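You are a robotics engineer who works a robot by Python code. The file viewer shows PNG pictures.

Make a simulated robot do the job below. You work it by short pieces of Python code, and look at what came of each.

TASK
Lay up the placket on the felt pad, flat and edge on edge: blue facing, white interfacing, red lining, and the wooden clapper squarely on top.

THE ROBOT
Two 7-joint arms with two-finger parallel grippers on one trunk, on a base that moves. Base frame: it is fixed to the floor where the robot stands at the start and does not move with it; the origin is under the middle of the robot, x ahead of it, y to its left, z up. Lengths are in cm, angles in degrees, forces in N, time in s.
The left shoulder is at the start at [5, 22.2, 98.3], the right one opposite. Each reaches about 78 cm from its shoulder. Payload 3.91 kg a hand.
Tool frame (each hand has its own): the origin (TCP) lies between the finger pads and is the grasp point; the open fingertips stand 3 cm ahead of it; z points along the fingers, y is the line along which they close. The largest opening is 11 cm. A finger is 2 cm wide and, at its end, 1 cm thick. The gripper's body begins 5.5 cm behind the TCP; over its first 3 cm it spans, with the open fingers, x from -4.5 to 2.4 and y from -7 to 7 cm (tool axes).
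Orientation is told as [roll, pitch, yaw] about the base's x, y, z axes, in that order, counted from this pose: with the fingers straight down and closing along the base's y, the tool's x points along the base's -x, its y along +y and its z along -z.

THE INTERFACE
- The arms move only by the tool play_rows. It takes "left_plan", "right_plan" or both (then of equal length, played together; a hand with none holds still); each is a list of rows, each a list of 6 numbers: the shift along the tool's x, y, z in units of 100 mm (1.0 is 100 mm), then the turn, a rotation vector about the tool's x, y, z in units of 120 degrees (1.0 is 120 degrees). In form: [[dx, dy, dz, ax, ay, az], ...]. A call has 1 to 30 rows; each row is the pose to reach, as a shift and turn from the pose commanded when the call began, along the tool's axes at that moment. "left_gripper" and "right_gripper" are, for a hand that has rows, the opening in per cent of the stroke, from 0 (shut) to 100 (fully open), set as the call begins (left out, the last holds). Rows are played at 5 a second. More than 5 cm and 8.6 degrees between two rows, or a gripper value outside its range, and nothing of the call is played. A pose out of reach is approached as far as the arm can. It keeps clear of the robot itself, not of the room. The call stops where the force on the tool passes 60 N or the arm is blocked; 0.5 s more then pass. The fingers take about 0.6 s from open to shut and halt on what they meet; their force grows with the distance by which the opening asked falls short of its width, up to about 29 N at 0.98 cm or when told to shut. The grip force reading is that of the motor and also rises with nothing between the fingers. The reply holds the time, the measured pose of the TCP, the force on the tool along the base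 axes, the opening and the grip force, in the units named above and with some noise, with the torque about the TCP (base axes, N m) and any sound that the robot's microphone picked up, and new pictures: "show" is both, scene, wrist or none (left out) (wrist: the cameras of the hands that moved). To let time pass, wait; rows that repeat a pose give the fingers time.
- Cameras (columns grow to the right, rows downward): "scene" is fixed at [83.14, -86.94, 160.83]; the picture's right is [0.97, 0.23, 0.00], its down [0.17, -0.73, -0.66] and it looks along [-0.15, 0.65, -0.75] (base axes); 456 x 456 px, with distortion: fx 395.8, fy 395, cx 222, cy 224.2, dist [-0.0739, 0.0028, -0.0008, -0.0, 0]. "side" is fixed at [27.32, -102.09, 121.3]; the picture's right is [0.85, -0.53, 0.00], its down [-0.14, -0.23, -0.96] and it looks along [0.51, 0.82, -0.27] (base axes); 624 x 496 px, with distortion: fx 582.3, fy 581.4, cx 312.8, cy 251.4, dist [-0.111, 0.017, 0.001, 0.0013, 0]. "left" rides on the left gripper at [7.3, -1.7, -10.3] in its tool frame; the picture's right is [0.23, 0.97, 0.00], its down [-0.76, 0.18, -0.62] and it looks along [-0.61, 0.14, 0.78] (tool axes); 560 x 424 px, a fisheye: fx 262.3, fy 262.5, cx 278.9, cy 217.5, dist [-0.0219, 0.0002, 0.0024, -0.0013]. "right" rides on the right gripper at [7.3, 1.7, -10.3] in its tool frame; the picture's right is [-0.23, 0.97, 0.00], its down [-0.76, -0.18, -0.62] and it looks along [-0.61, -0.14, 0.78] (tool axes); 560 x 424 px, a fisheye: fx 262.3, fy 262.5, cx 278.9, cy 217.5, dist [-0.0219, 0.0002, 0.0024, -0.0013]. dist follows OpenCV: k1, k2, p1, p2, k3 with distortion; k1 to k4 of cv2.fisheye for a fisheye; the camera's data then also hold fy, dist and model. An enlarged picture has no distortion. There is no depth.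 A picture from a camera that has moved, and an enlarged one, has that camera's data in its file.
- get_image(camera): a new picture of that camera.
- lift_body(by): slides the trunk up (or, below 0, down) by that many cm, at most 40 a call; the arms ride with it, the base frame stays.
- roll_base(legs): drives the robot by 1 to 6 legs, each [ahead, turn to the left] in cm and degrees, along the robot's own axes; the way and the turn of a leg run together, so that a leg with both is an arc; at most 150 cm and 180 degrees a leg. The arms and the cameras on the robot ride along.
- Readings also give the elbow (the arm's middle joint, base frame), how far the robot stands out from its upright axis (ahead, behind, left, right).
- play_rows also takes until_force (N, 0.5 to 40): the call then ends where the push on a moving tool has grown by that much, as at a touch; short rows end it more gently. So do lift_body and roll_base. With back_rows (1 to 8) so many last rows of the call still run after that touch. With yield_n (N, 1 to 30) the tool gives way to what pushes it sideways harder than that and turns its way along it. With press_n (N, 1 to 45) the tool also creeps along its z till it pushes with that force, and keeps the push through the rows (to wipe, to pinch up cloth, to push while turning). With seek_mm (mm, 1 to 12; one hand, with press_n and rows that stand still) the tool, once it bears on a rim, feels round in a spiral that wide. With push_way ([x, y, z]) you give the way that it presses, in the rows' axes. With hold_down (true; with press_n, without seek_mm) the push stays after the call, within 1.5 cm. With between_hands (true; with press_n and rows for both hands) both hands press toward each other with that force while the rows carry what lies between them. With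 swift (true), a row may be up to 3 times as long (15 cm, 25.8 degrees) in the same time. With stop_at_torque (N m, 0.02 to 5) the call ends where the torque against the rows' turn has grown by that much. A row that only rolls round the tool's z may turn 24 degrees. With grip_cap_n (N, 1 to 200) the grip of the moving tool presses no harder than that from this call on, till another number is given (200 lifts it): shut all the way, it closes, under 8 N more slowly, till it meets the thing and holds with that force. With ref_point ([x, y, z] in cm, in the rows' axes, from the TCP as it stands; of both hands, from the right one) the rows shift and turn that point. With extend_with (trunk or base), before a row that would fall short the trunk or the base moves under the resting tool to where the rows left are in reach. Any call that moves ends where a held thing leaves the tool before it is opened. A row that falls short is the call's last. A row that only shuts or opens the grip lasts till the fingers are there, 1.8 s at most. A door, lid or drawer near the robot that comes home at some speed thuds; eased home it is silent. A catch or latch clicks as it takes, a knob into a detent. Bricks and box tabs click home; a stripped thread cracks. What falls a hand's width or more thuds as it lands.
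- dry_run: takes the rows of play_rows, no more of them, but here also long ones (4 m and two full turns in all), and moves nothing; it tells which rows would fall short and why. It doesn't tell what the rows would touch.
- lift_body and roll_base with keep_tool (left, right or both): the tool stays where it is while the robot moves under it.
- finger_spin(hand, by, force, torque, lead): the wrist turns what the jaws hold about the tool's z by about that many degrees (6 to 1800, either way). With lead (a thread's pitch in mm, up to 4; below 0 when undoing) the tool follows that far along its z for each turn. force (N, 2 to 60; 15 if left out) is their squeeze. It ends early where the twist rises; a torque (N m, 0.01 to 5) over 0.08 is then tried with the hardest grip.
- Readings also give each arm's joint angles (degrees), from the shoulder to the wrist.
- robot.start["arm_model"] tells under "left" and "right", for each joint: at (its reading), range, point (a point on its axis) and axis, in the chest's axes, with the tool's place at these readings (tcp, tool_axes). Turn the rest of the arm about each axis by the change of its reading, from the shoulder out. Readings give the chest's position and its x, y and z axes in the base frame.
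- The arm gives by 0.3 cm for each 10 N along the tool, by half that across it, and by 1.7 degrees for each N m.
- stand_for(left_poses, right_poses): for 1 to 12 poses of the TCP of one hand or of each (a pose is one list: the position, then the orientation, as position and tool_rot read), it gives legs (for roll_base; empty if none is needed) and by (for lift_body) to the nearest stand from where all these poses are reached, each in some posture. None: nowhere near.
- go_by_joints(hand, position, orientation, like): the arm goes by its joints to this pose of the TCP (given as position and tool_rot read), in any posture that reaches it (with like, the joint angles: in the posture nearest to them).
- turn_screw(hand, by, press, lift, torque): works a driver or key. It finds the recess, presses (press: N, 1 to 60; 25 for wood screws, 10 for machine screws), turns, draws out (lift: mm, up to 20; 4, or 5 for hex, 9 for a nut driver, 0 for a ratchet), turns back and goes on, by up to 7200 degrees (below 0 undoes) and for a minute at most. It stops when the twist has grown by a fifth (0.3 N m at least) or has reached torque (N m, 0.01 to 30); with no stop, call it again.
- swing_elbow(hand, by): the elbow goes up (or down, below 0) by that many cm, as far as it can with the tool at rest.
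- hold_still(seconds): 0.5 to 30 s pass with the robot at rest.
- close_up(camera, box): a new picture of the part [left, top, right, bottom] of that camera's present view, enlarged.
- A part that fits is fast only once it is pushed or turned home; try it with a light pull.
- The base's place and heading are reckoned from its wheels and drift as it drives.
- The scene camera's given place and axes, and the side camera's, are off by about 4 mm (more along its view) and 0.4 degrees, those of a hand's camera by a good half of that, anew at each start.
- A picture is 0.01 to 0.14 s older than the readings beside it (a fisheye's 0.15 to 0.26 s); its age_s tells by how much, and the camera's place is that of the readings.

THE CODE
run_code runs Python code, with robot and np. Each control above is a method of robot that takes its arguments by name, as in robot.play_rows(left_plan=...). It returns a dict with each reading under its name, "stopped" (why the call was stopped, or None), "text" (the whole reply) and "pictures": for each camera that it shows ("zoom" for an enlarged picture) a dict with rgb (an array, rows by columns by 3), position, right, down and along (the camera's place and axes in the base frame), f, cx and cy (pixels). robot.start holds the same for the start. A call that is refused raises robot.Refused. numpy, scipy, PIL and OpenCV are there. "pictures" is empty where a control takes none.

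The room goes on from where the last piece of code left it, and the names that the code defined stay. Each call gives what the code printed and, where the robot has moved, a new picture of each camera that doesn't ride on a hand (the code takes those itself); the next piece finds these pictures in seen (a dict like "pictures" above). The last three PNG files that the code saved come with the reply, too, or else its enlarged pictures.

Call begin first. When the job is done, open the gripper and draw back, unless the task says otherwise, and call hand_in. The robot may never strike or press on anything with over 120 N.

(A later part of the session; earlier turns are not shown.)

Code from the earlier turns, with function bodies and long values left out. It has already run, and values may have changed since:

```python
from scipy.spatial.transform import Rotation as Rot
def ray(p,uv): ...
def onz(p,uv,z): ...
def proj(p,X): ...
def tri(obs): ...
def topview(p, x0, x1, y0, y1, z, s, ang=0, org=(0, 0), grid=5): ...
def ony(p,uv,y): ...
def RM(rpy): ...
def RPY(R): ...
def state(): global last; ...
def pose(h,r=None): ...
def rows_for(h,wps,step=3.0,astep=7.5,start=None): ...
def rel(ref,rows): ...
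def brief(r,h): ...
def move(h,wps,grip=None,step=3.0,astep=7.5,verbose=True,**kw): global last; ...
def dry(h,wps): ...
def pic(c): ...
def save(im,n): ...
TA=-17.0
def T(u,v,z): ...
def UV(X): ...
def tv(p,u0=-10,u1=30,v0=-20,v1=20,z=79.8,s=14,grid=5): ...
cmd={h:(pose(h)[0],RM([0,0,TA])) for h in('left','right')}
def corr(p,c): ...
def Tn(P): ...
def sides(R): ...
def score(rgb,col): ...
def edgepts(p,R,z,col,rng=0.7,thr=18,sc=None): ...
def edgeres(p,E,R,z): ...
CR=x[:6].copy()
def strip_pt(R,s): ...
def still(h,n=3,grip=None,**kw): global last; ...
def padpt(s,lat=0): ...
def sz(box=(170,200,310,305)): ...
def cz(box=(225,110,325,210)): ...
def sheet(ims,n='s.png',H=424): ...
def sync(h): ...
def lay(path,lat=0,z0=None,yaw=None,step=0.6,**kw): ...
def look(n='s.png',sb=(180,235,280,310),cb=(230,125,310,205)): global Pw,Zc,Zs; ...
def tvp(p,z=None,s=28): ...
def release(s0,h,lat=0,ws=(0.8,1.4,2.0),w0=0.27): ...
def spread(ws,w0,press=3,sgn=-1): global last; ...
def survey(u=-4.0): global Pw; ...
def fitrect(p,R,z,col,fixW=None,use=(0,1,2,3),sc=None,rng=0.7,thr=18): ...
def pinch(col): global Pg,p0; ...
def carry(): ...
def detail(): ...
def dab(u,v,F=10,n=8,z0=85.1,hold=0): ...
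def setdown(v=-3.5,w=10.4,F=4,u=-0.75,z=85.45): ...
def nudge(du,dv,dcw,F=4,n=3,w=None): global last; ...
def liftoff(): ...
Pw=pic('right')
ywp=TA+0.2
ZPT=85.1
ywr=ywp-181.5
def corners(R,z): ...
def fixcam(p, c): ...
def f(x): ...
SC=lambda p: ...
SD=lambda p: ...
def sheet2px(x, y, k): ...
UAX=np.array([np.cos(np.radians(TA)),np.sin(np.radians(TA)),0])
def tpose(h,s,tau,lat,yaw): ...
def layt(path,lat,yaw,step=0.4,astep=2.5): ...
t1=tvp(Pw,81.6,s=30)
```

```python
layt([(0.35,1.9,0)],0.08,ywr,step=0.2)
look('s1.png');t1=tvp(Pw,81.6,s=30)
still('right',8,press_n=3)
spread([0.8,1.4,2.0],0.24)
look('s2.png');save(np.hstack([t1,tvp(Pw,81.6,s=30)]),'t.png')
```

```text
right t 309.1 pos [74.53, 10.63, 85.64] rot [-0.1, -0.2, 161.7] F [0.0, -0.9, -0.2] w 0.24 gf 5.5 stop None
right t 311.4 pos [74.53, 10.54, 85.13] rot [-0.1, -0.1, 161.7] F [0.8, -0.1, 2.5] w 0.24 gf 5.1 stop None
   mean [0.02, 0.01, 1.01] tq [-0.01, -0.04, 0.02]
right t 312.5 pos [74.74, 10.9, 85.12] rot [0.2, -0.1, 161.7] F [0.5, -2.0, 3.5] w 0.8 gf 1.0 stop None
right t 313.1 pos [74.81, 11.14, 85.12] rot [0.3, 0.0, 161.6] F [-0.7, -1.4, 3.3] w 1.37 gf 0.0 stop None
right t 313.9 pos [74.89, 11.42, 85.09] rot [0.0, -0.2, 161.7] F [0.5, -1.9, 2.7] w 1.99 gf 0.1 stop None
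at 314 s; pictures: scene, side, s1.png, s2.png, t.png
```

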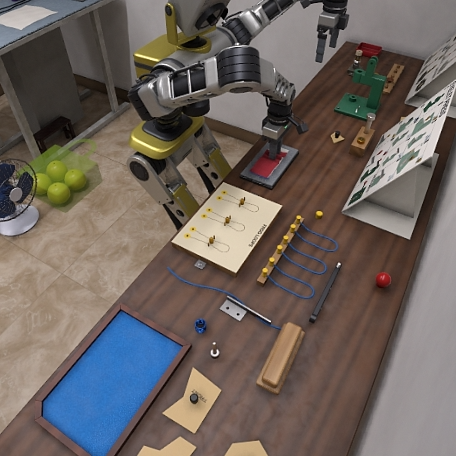

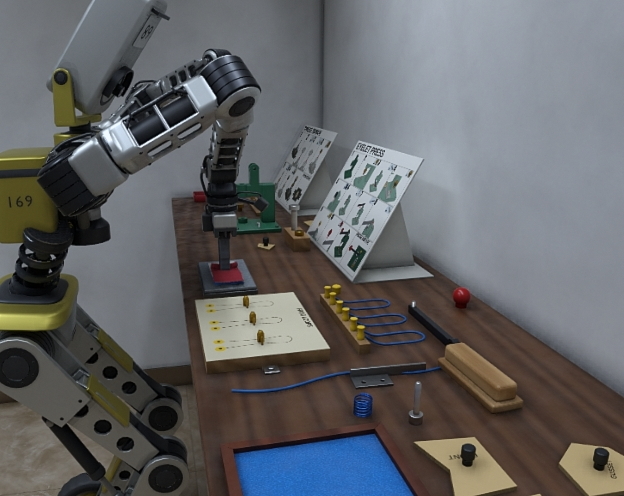

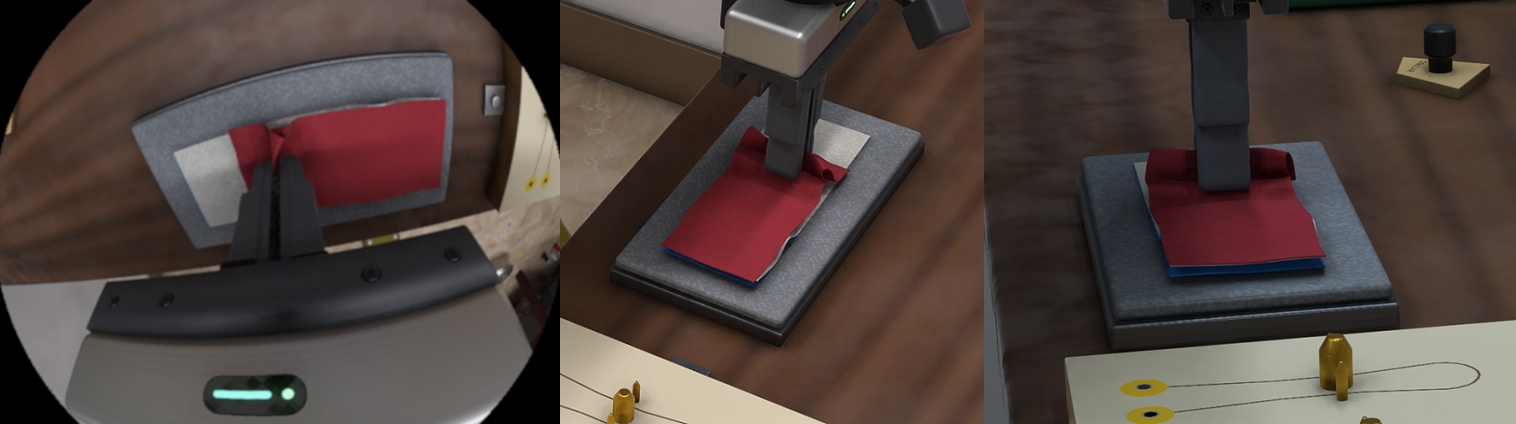

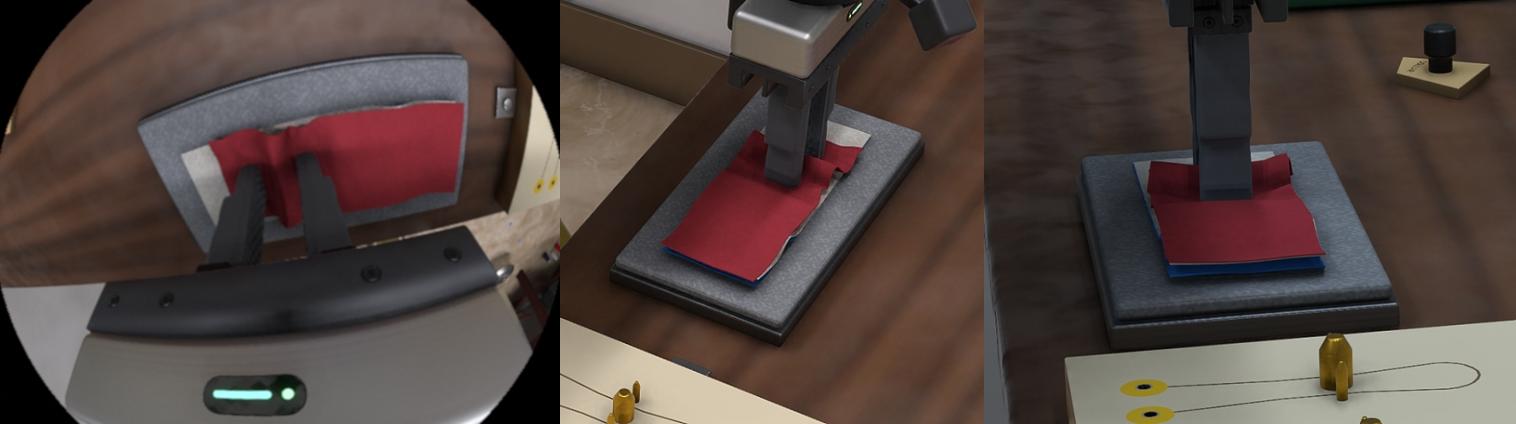

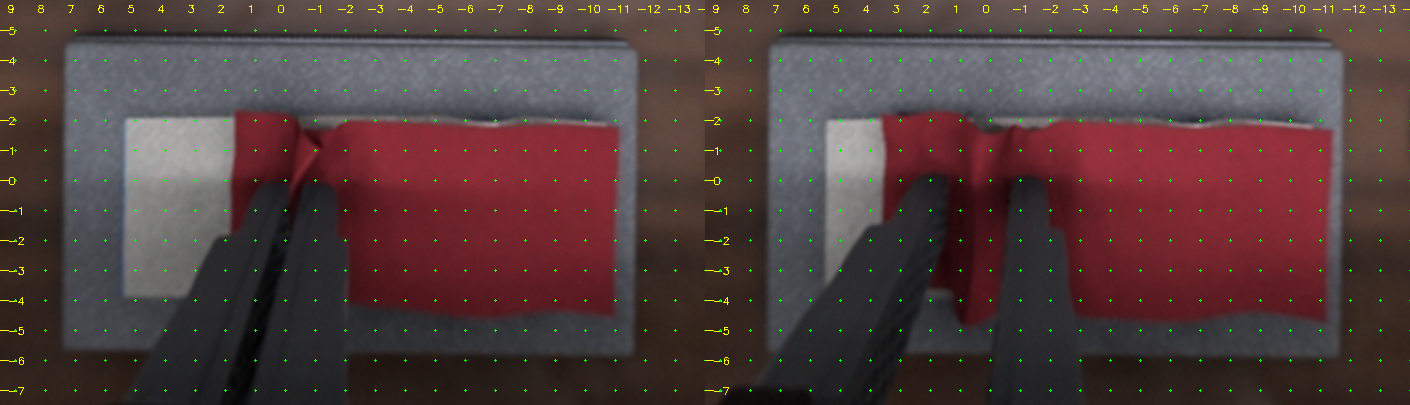

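```python
spread([2.6,3.2,3.8],2.0)
look('s1.png');save(tvp(Pw,81.6,s=36),'t.png');detail()
```

```text
right t 314.7 pos [75.03, 11.7, 85.15] rot [0.1, -0.2, 161.7] F [0.1, -1.2, 2.6] w 2.61 gf 0.2 stop None
right t 315.6 pos [75.04, 11.83, 85.0] rot [0.2, -0.1, 161.5] F [0.1, -2.1, 2.3] w 3.16 gf 0.1 stop None
right t 316.4 pos [75.23, 12.16, 85.18] rot [0.1, -0.1, 161.5] F [-0.5, -1.6, 3.4] w 3.77 gf 0.1 stop None
at 316 s; pictures: scene, side, s1.png, t.png, s2.png
```

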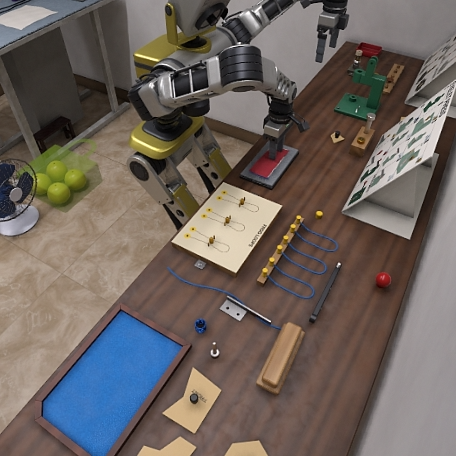

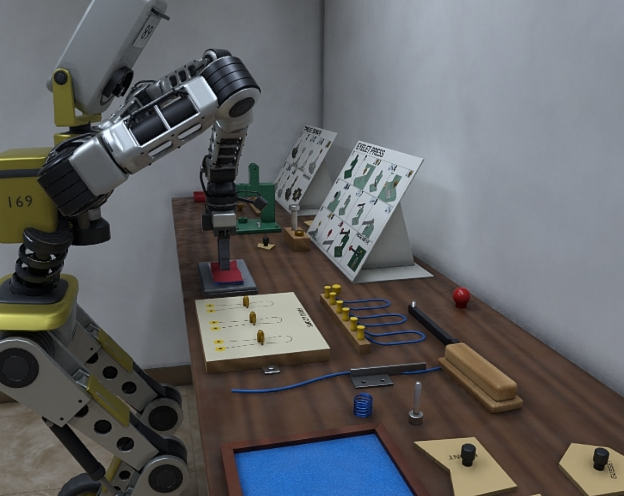

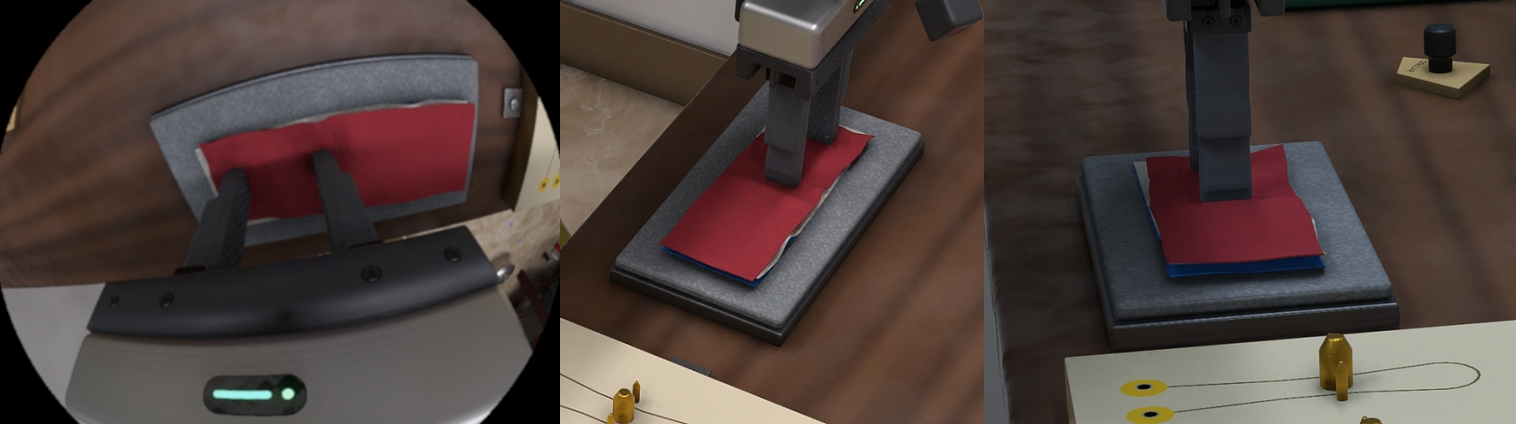

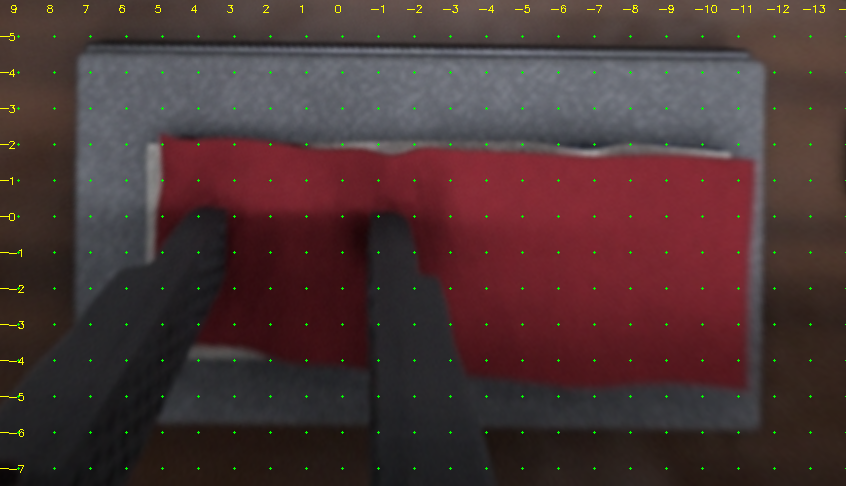

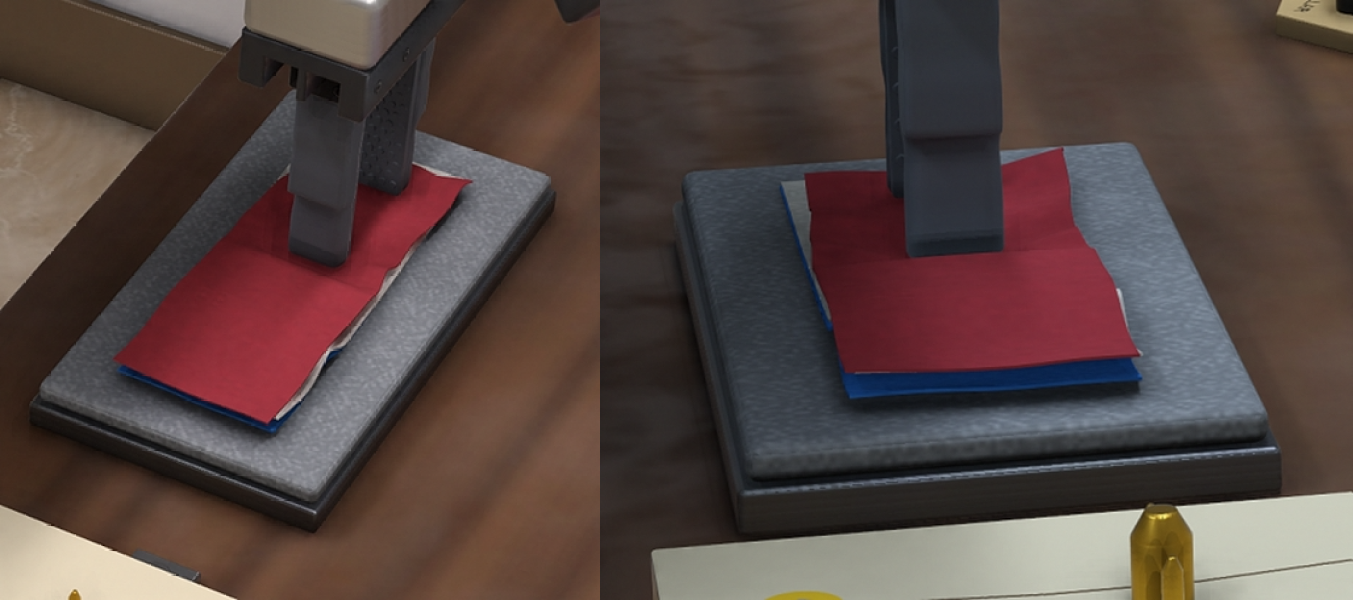

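```python
rows=[[-0.022*k/4,-0.030*k/4,0,0,0,-2.0/120*k/4] for k in (1,2,3,4,4)]
last=robot.play_rows(right_plan=rows,press_n=3);brief(last,'right');cmd['right']=pose('right')
Pw=pic('right');t1=tvp(Pw,81.6,s=30)
liftoff()
def survey2():
    global Pw
    move('right',[(np.r_[cmd['right'][0][:2],93],None),(T(-6.5,-1.5,93),[0,0,ywp-180])],step=2,verbose=False)
    still('right',4,grip=100);state()
    look('s1.png')
survey2();save(np.hstack([t1,tvp(Pw,81.6,s=30)]),'t.png');detail()
```

```text
right t 317.6 pos [75.03, 12.68, 85.18] rot [0.1, -0.1, 163.6] F [0.0, -0.5, 2.8] w 3.77 gf 0.0 stop None
right t 323.0 pos [68.45, 11.48, 93.0] rot [-0.2, 0.0, 163.1] F [-0.3, 0.2, -0.3] w 10.98 gf 0.0 stop None
   mean [-0.11, 0.08, -0.18] tq [0.0, 0.02, 0.02]
at 324 s; pictures: scene, side, s1.png, t.png, s2.png
```

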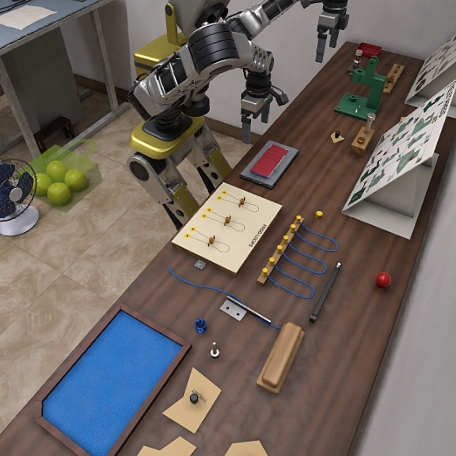

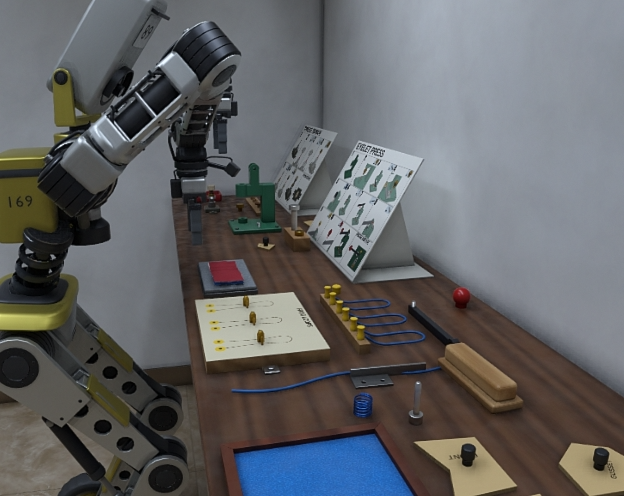

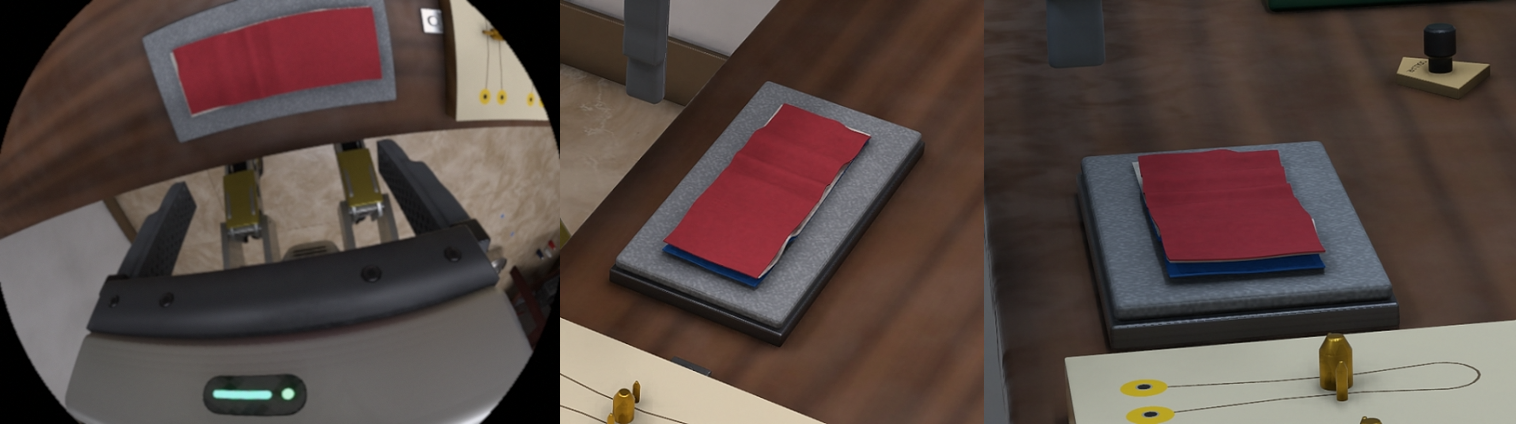

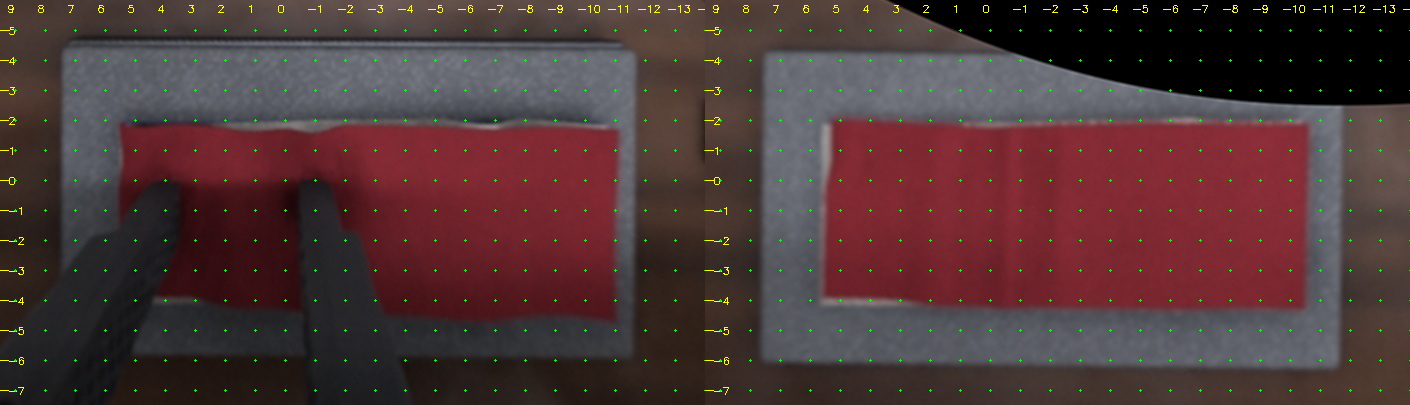

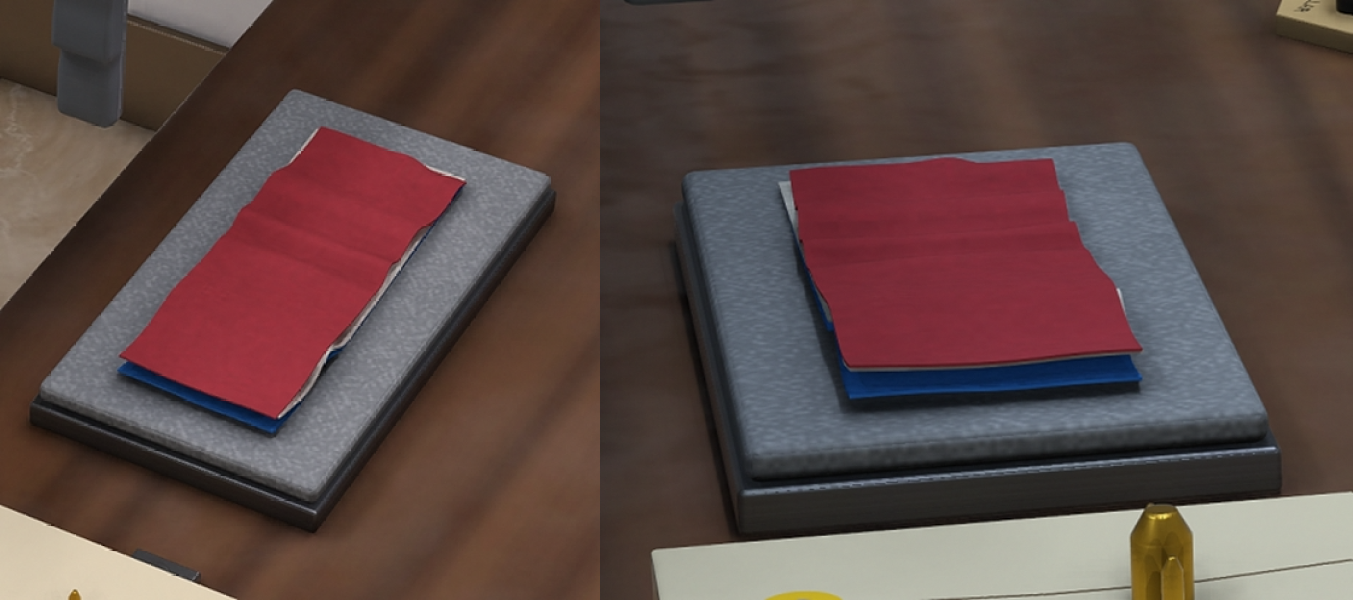

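```python
move('right',[(T(-4,-4,100),None),(T(2,-18,106),[0,0,TA-90])])
move('left',[(T(3,18,110),None)])
Zk=cz((235,305,335,405));Zk2=sz((425,325,535,425))
sheet([Zk['rgb'],Zk2['rgb']],'s.png',500)
save(tv(SC(Zk),18,38,-72,-45,80.8,22,grid=2),'t.png')
r0=state();print(r0['robot x, y, heading'],r0['stands out'],UV(r0['chest position']))
```

```text
right t 327.2 pos [71.84, -6.74, 105.97] rot [0.1, -0.1, -106.9] F [0.3, -0.7, -0.2] w 10.98 gf 0.0 stop None
left t 328.6 pos [83.81, 27.5, 109.99] rot [0.1, -0.1, -17.0] F [0.4, -0.5, -1.0] w 11.0 gf 0.1 stop None
[44.23, 19.68, -17.4] [40.9, 29.3, 49.2, 49.0] [-32.2   -0.77 106.27]
at 329 s; pictures: scene, side, s.png, t.png
```

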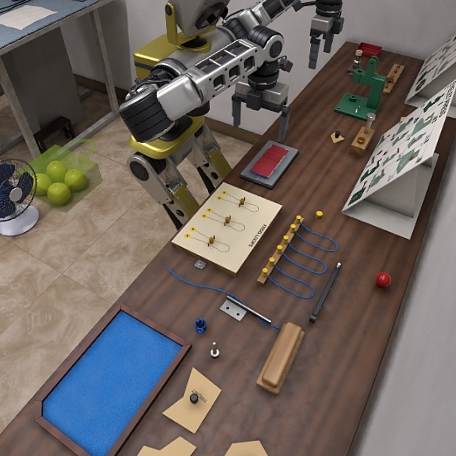

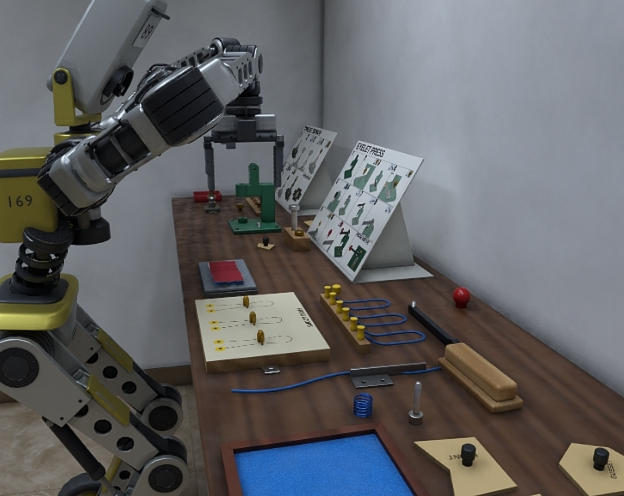

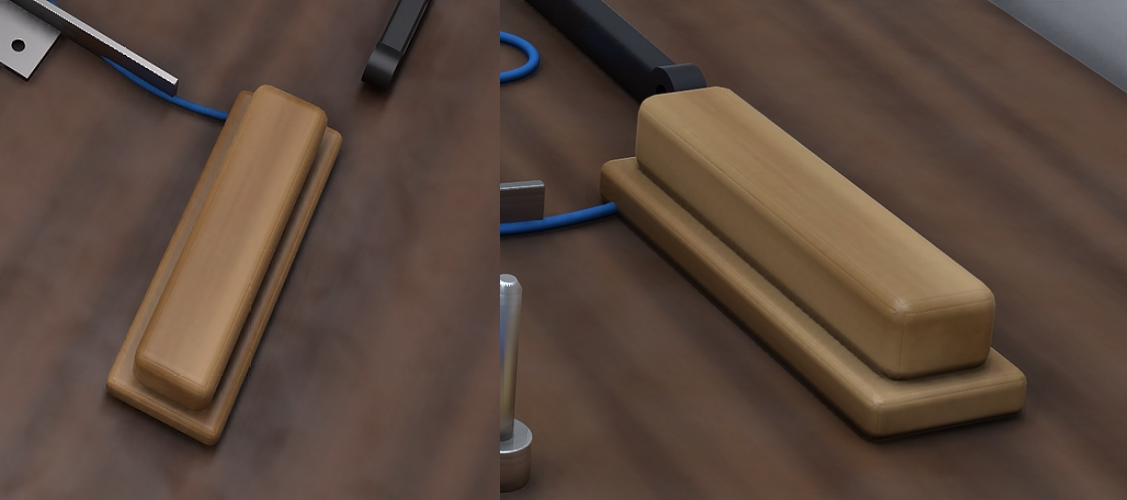

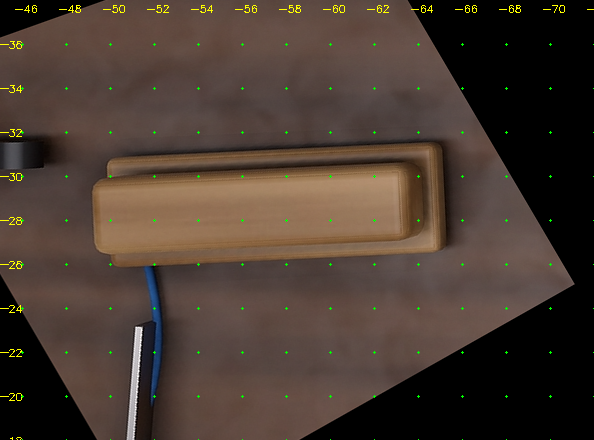

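```python
last=robot.roll_base(legs=[[0,-80],[37,0],[0,80]])
print(last['stopped'],last['robot x, y, heading'],UV(last['chest position']))
state();cmd={h:pose(h) for h in('left','right')}
print(UV(cmd['right'][0]),last['right_tool_rot'])
dry('right',[(T(28.7,-59,96),[0,0,TA-87]),(T(28.7,-57.5,84.5),None)])
```

```text
stopped in leg 2: the robot was blocked (the scanner: something stands in the base's way); the commanded pose is now the measured one [41.54, -4.04, -96.7] [-27.64 -24.49 106.36]
[-38.62 -61.01 105.95] [0.0, 0.0, 173.6]
right hand would fall short: row 1, 2 (row 1: the arm would meet the other arm; short by 41.4 cm and 50.0 degrees; no clear posture reaches the last pose from here; with extend_with the robot looks for a place from which the rows are in reach)
at 339 s; pictures: scene, side
```

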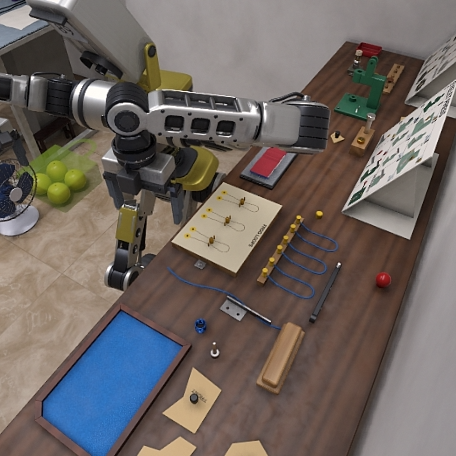

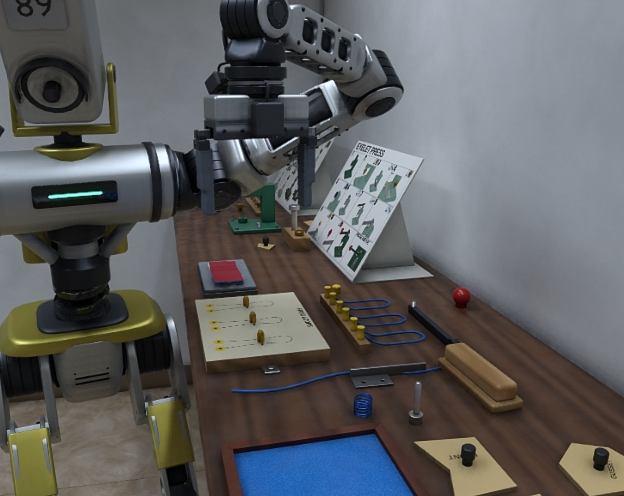

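```python
last=robot.roll_base(legs=[[0,80]])
print(last['text'])
state();cmd={h:pose(h) for h in('left','right')}
print(UV(cmd['right'][0]),UV(cmd['left'][0]),UV(last['chest position']))
dry('right',[(T(28.7,-59,96),[0,0,TA-87]),(T(28.7,-57.5,84.5),None)])
```

```text
time_s: 341.6
left_position: [56.53, -41.42, 110.0]
left_tool_rot: [0.0, -0.1, -96.8]
left_ft_force: [0.0, 1.2, -0.1]
left_ft_torque: [0.04, 0.02, 0.0]
left_grip_width: 11.0
left_finger_force: 0.1
left_joint angles: [135.3, 47.1, -100.6, 107.3, -53.9, 102.7, -118.5]
left_elbow: [81.87, -29.66, 121.6]
right_position: [20.6, -36.03, 105.95]
right_tool_rot: [0.1, 0.0, 173.5]
right_ft_force: [-0.6, -0.3, -0.8]
right_ft_torque: [0.0, -0.01, 0.02]
right_grip_width: 10.98
right_finger_force: 0.0
right_joint angles: [125.5, 47.9, -93.0, 115.0, -58.4, 100.7, -20.7]
right_elbow: [-3.46, -21.7, 118.8]
the trunk leant on something, up to 18 N
trunk travel left (down, up): [-30.5, 17.8]
robot x, y, heading: [41.53, -4.04, -96.8]
stands out: [41.0, 29.3, 49.2, 49.0]
chest position: [41.8, -4.34, 106.36]
chest axes: [[-0.1165, -0.9932, 0.0], [0.9932, -0.1165, 0.0], [0.0, 0.0, 1.0]]
stops so far: 2
stopped in leg 1: the robot was blocked (no touch is felt); the commanded pose is now the measured one
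[-38.66 -61.   105.94] [ -2.72 -55.65 110.  ] [-27.65 -24.49 106.36]
right hand would fall short: row 1, 2 (row 1: the arm would meet the other arm; short by 41.5 cm and 50.0 degrees; no clear posture reaches the last pose from here; with extend_with the robot looks for a place from which the rows are in reach)
at 342 s; pictures: scene, side
```

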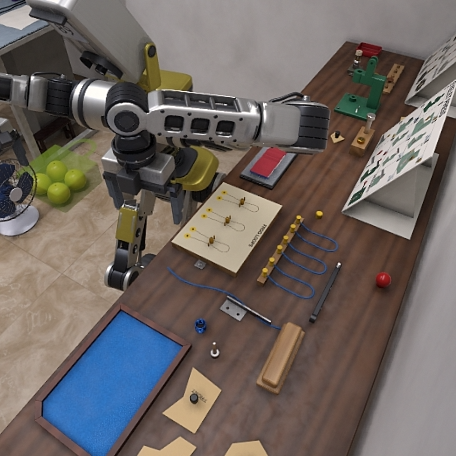

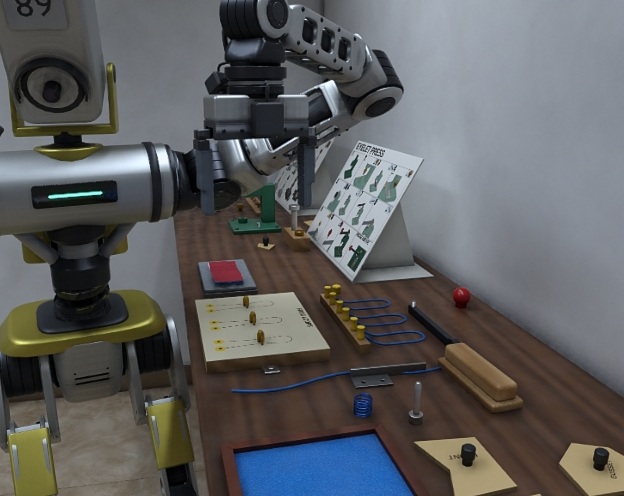

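```python
a=sz((90,270,270,450));b=cz((140,120,260,240))
sheet([a['rgb'],b['rgb']],'s.png',600)
save(np.hstack([pic('left')['rgb'],pic('right')['rgb']]),'w.png')
```

```text
at 342 s; pictures: s.png, w.png
```

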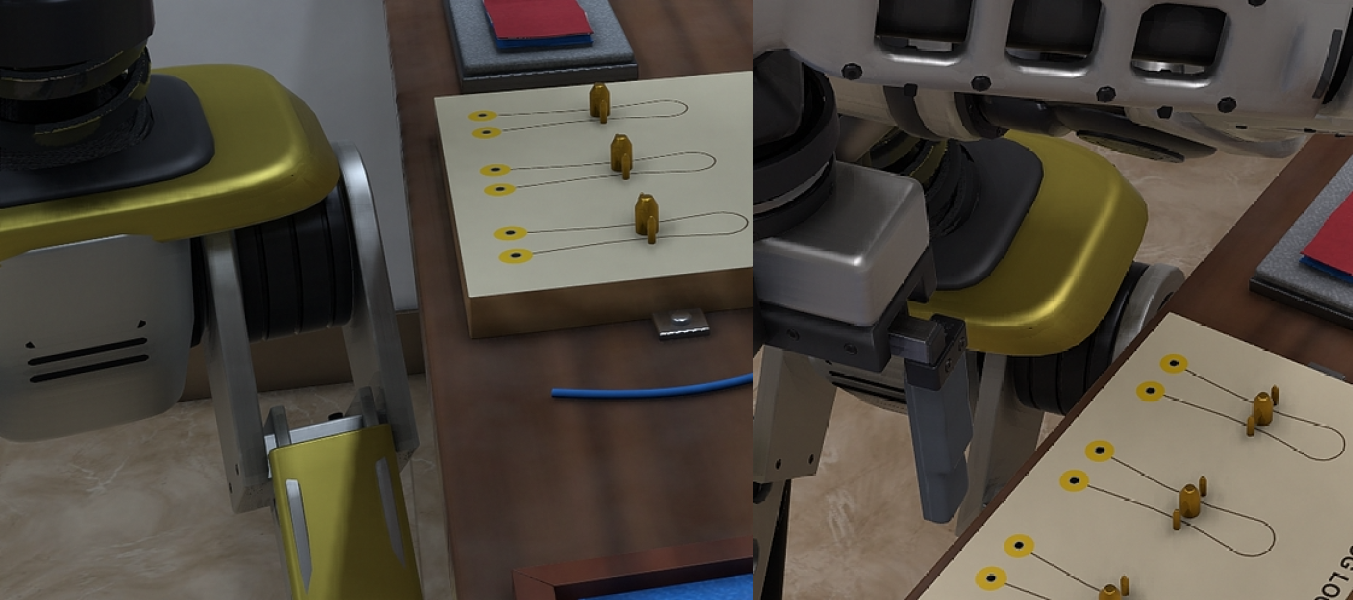

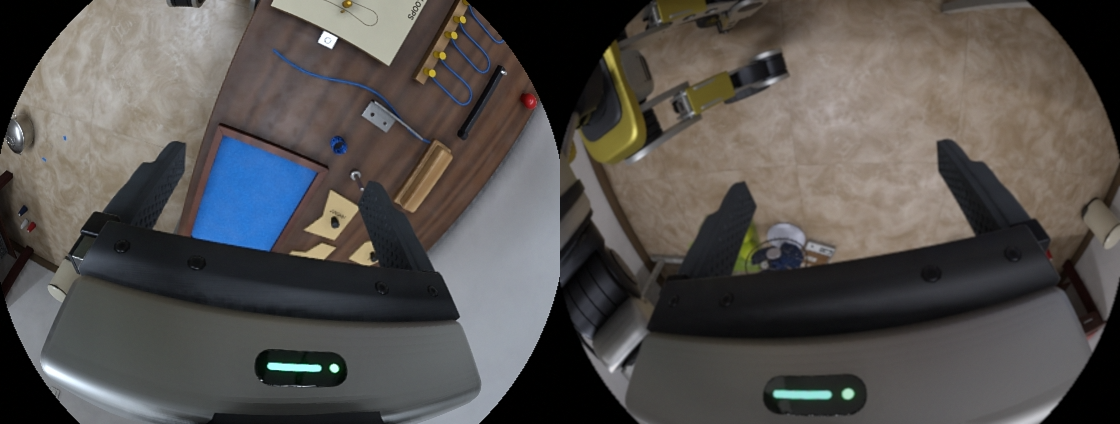

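```python
last=robot.roll_base(legs=[[-25,0]])
print(last['text'].split('right_elbow')[1]);print(UV(last['chest position']))
```

```text
: [-1.02, 2.67, 118.49]
trunk travel left (down, up): [-30.5, 17.8]
robot x, y, heading: [44.54, 20.31, -96.4]
stands out: [40.9, 29.3, 49.2, 49.0]
chest position: [44.42, 19.92, 106.18]
chest axes: [[-0.1172, -0.9931, 0.0002], [0.9931, -0.1172, 0.0], [0.0, 0.0002, 1.0]]
stops so far: 2
[-32.23  -0.53 106.18]
at 344 s; pictures: scene, side
```

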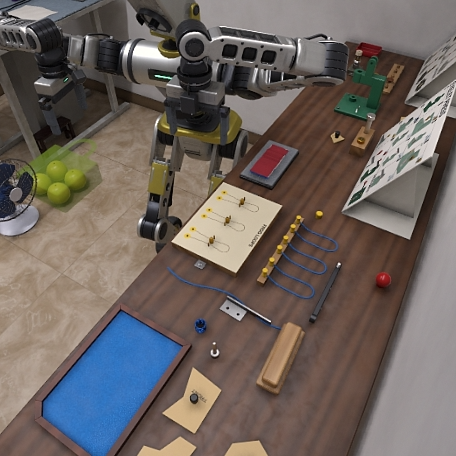

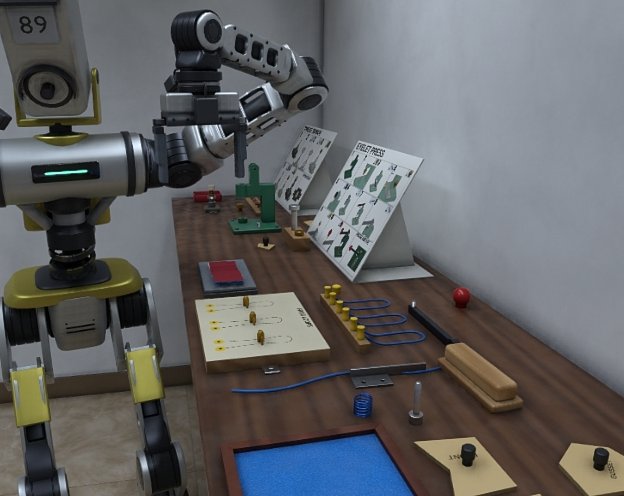

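```python
last=robot.roll_base(legs=[[0,79.4],[-15,0]])
print(last['text'].split('right_elbow')[1]);print(UV(last['chest position']))
if not last['stopped']:
    last=robot.roll_base(legs=[[0,-75],[28,0],[0,75]])
    print(last['text'].split('right_elbow')[1]);print(UV(last['chest position']))
```

```text
: [39.11, -23.16, 118.71]
trunk travel left (down, up): [-30.5, 17.8]
robot x, y, heading: [30.74, 24.04, -17.3]
stands out: [41.0, 29.3, 49.2, 49.0]
chest position: [30.54, 24.38, 106.24]
chest axes: [[0.9538, -0.3004, 0.0003], [0.3004, 0.9538, 0.0], [-0.0002, 0.0001, 1.0]]
stops so far: 2
[-46.81  -0.32 106.24]
: [37.33, -51.16, 118.54]
trunk travel left (down, up): [-30.5, 17.8]
robot x, y, heading: [29.02, -3.28, -17.5]
stands out: [40.9, 29.3, 49.2, 49.0]
chest position: [29.02, -3.61, 106.34]
chest axes: [[0.9529, -0.3032, 0.0], [0.3032, 0.9529, 0.0], [0.0, 0.0, 1.0]]
stops so far: 2
[-40.08 -27.53 106.34]
at 358 s; pictures: scene, side
```

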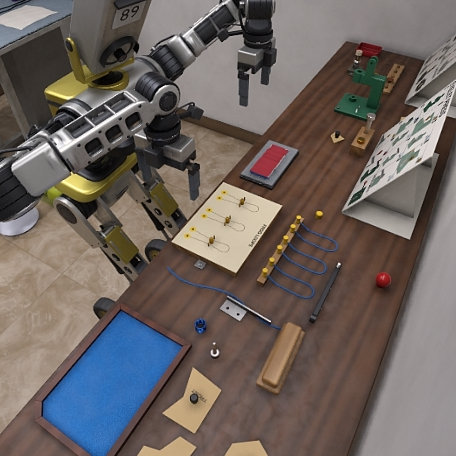

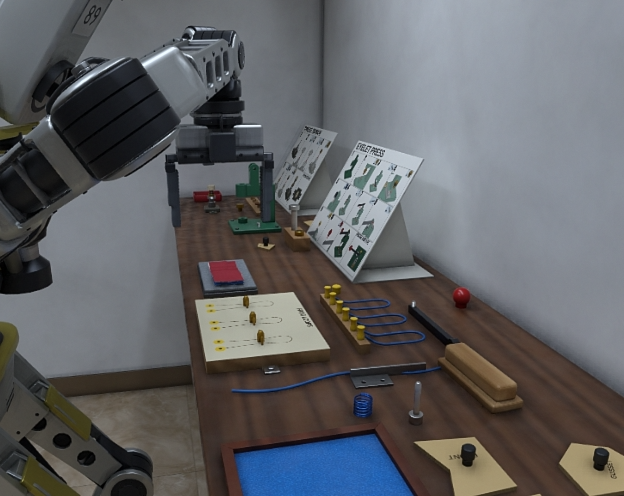

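```python
last=robot.roll_base(legs=[[11,0]])
print(last['text'].split('right_elbow')[1]);print(UV(last['chest position']))
state();cmd={h:pose(h) for h in('left','right')}
dry('left',[(T(-6,27,110),[0,0,TA+45])])
move('left',[(T(-6,27,110),[0,0,TA+45])])
dry('right',[(T(28.7,-59,96),[0,0,TA-87]),(T(28.7,-57.5,84.3),None),(T(28.7,-57.5,95),None),(T(8,-25,97),None),(T(-0.7,-2.5,95),[0,0,TA-90]),(T(-0.7,-2.5,86),None)])
```

```text
: [47.64, -54.47, 118.65]
trunk travel left (down, up): [-30.5, 17.8]
robot x, y, heading: [39.26, -7.01, -17.6]
stands out: [41.0, 29.3, 49.2, 49.0]
chest position: [39.14, -6.95, 106.28]
chest axes: [[0.9526, -0.3043, -0.0003], [0.3043, 0.9526, 0.0], [0.0003, -0.0001, 1.0]]
stops so far: 2
[-29.43 -27.77 106.28]
left hand would fall short: row 1 (row 1: joint 1, 6 at its end (1 is at the shoulder); short by 20.2 cm and 24.0 degrees; another posture of the arm reaches the last pose; with extend_with the robot looks for a place from which the rows are in reach)
time_s: 361.5
left_position: [78.07, 18.46, 109.76]
left_tool_rot: [-0.4, 0.0, 4.1]
left_ft_force: [-0.3, -0.2, 0.4]
left_ft_torque: [0.01, 0.01, 0.0]
left_grip_width: 11.0
left_finger_force: 0.1
left_joint angles: [168.9, 74.3, -131.4, 112.2, -58.7, 115.6, -120.3]
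left_elbow: [62.02, 38.62, 115.29]
left hand out of reach, approached as far as the arm can: row 7 (row 7: joint 1, 6 at its end (1 is at the shoulder); short by 2.6 cm and 3.0 degrees)
right_position: [66.34, -33.7, 106.04]
right_tool_rot: [-0.1, 0.0, -107.5]
right_ft_force: [0.8, 0.5, 1.3]
right_ft_torque: [0.01, -0.02, 0.05]
right_grip_width: 10.98
right_finger_force: 0.1
right_joint angles: [125.4, 47.9, -92.8, 115.0, -58.3, 100.9, -20.6]
right_elbow: [47.64, -54.47, 118.65]
left joints allow a turn about the tool's z of: [50.0, -290.0]
trunk travel left (down, up): [-30.5, 17.8]
robot x, y, heading: [39.31, -7.03, -17.6]
stands out: [40.9, 29.3, 57.2, 49.0]
chest position: [39.18, -6.96, 106.23]
chest axes: [[0.9526, -0.3043, -0.0001], [0.3043, 0.9526, 0.0], [0.0001, 0.0, 1.0]]
stops so far: 2
left t 361.5 pos [78.07, 18.46, 109.76] rot [-0.4, 0.0, 4.1] F [-0.3, -0.2, 0.4] w 11.0 gf 0.1 stop None
right hand would fall short: row 5, 6 (row 5: joint 2 at its end (1 is at the shoulder); short by 5.5 cm and 1.0 degrees; no clear posture reaches the last pose from here; it does with the tool turned by [26.0, 14.0, 0.0] degrees about the base axes; with extend_with the robot looks for a place from which the rows are in reach)
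at 361 s; pictures: scene, side
```

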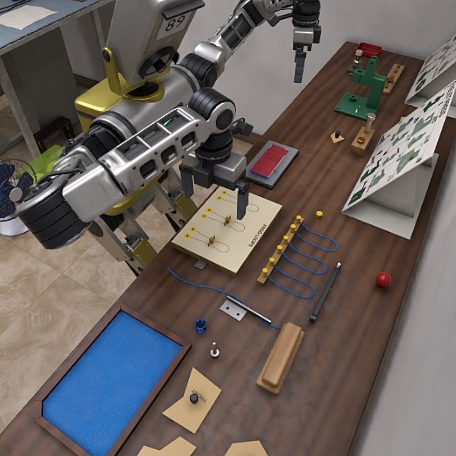

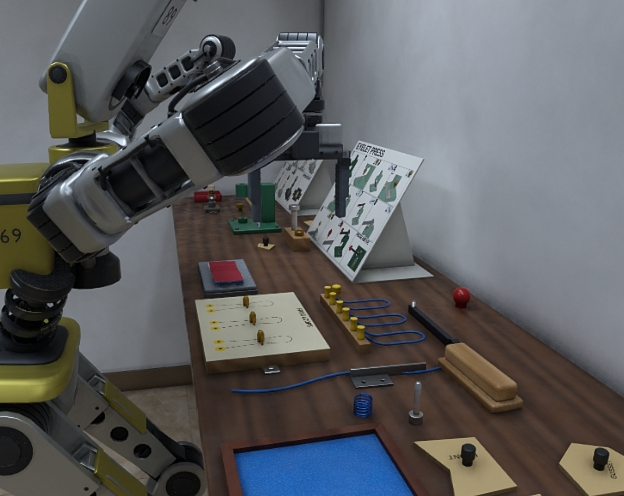

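```python
state();cmd={h:pose(h) for h in('left','right')}
move('right',[(T(26,-62,98),[0,0,TA-87])]);sync('right');K1=pic('right')
move('right',[(T(27.5,-58,92),[0,0,TA-87])]);sync('right');K2=pic('right')
save(np.hstack([K1['rgb'],K2['rgb']]),'w.png')
save(np.vstack([np.hstack([tv(corr(p,CR),21,36,-70,-46,z,26,grid=1) for p in(K1,K2)]) for z in(80.8,83.3)]),'t.png')
```

```text
right t 364.4 pos [82.05, -56.01, 98.02] rot [-0.1, 0.1, -104.0] F [-0.1, 0.3, -0.2] w 10.98 gf 0.1 stop None
right t 365.9 pos [84.86, -52.41, 91.89] rot [-0.1, -0.1, -104.2] F [0.0, 0.5, 0.4] w 10.98 gf 0.0 stop None
at 366 s; pictures: scene, side, w.png, t.png
```

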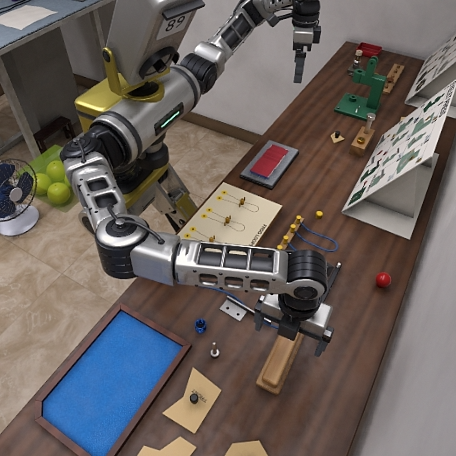

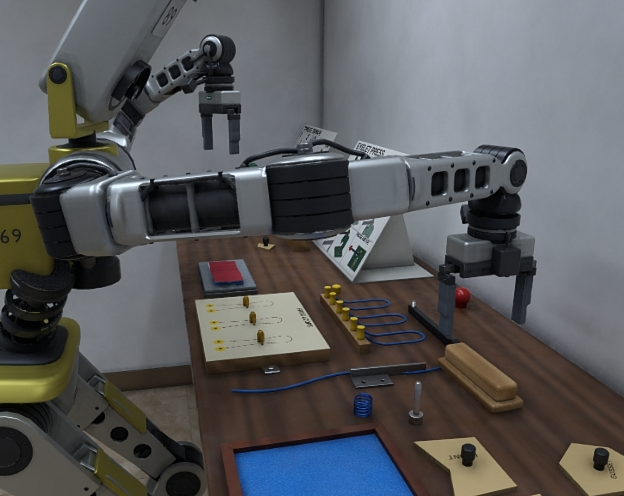

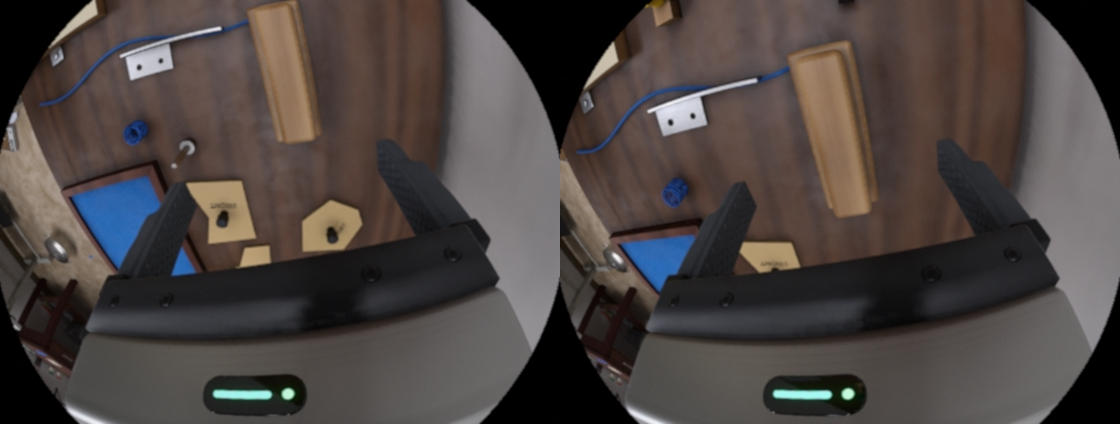

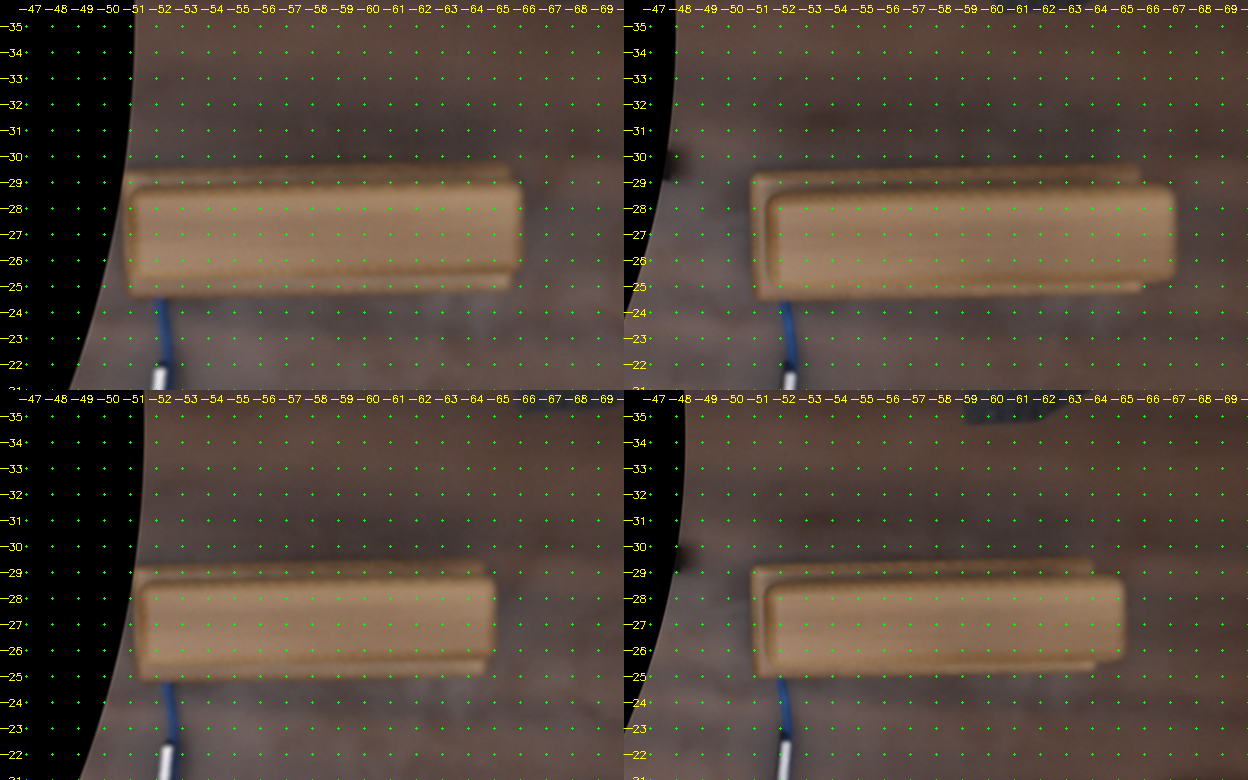

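```python
yk=TA-90+1.3
move('right',[(T(27.15,-58.3,89),[0,0,yk])],grip=58);sync('right')
move('right',[(T(27.15,-58.3,84.8),None)],step=0.5,until_force=6);state()
K3=pic('right');a=sz((425,305,535,415))
still('right',6,grip=0);state()
K4=pic('right');b=sz((425,305,535,415))
sheet([K3['rgb'],a['rgb'],K4['rgb'],b['rgb']],H=380);print(UV(last['right_position']))
Gpose=pose('right')
save(np.hstack([tv(corr(K4,CR),21,34,-68,-48,z,30,grid=1) for z in(80.8,83.4)]),'t.png')
```

```text
right t 367.1 pos [84.24, -52.58, 88.96] rot [0.0, -0.1, -105.7] F [0.6, 0.3, -0.4] w 6.4 gf 0.0 stop None
right t 370.0 pos [84.32, -52.75, 84.76] rot [0.0, -0.1, -105.7] F [-1.0, -0.3, 0.2] w 6.4 gf 0.1 stop None
right t 372.3 pos [84.32, -52.74, 84.76] rot [0.0, -0.1, -105.7] F [-0.3, 0.7, -0.4] w 0.05 gf 22.0 stop None
   mean [0.06, 0.14, -0.11] tq [-0.03, 0.03, -0.01]
[ 27.18 -58.34  84.76]
at 373 s; pictures: scene, side, s.png, t.png
```

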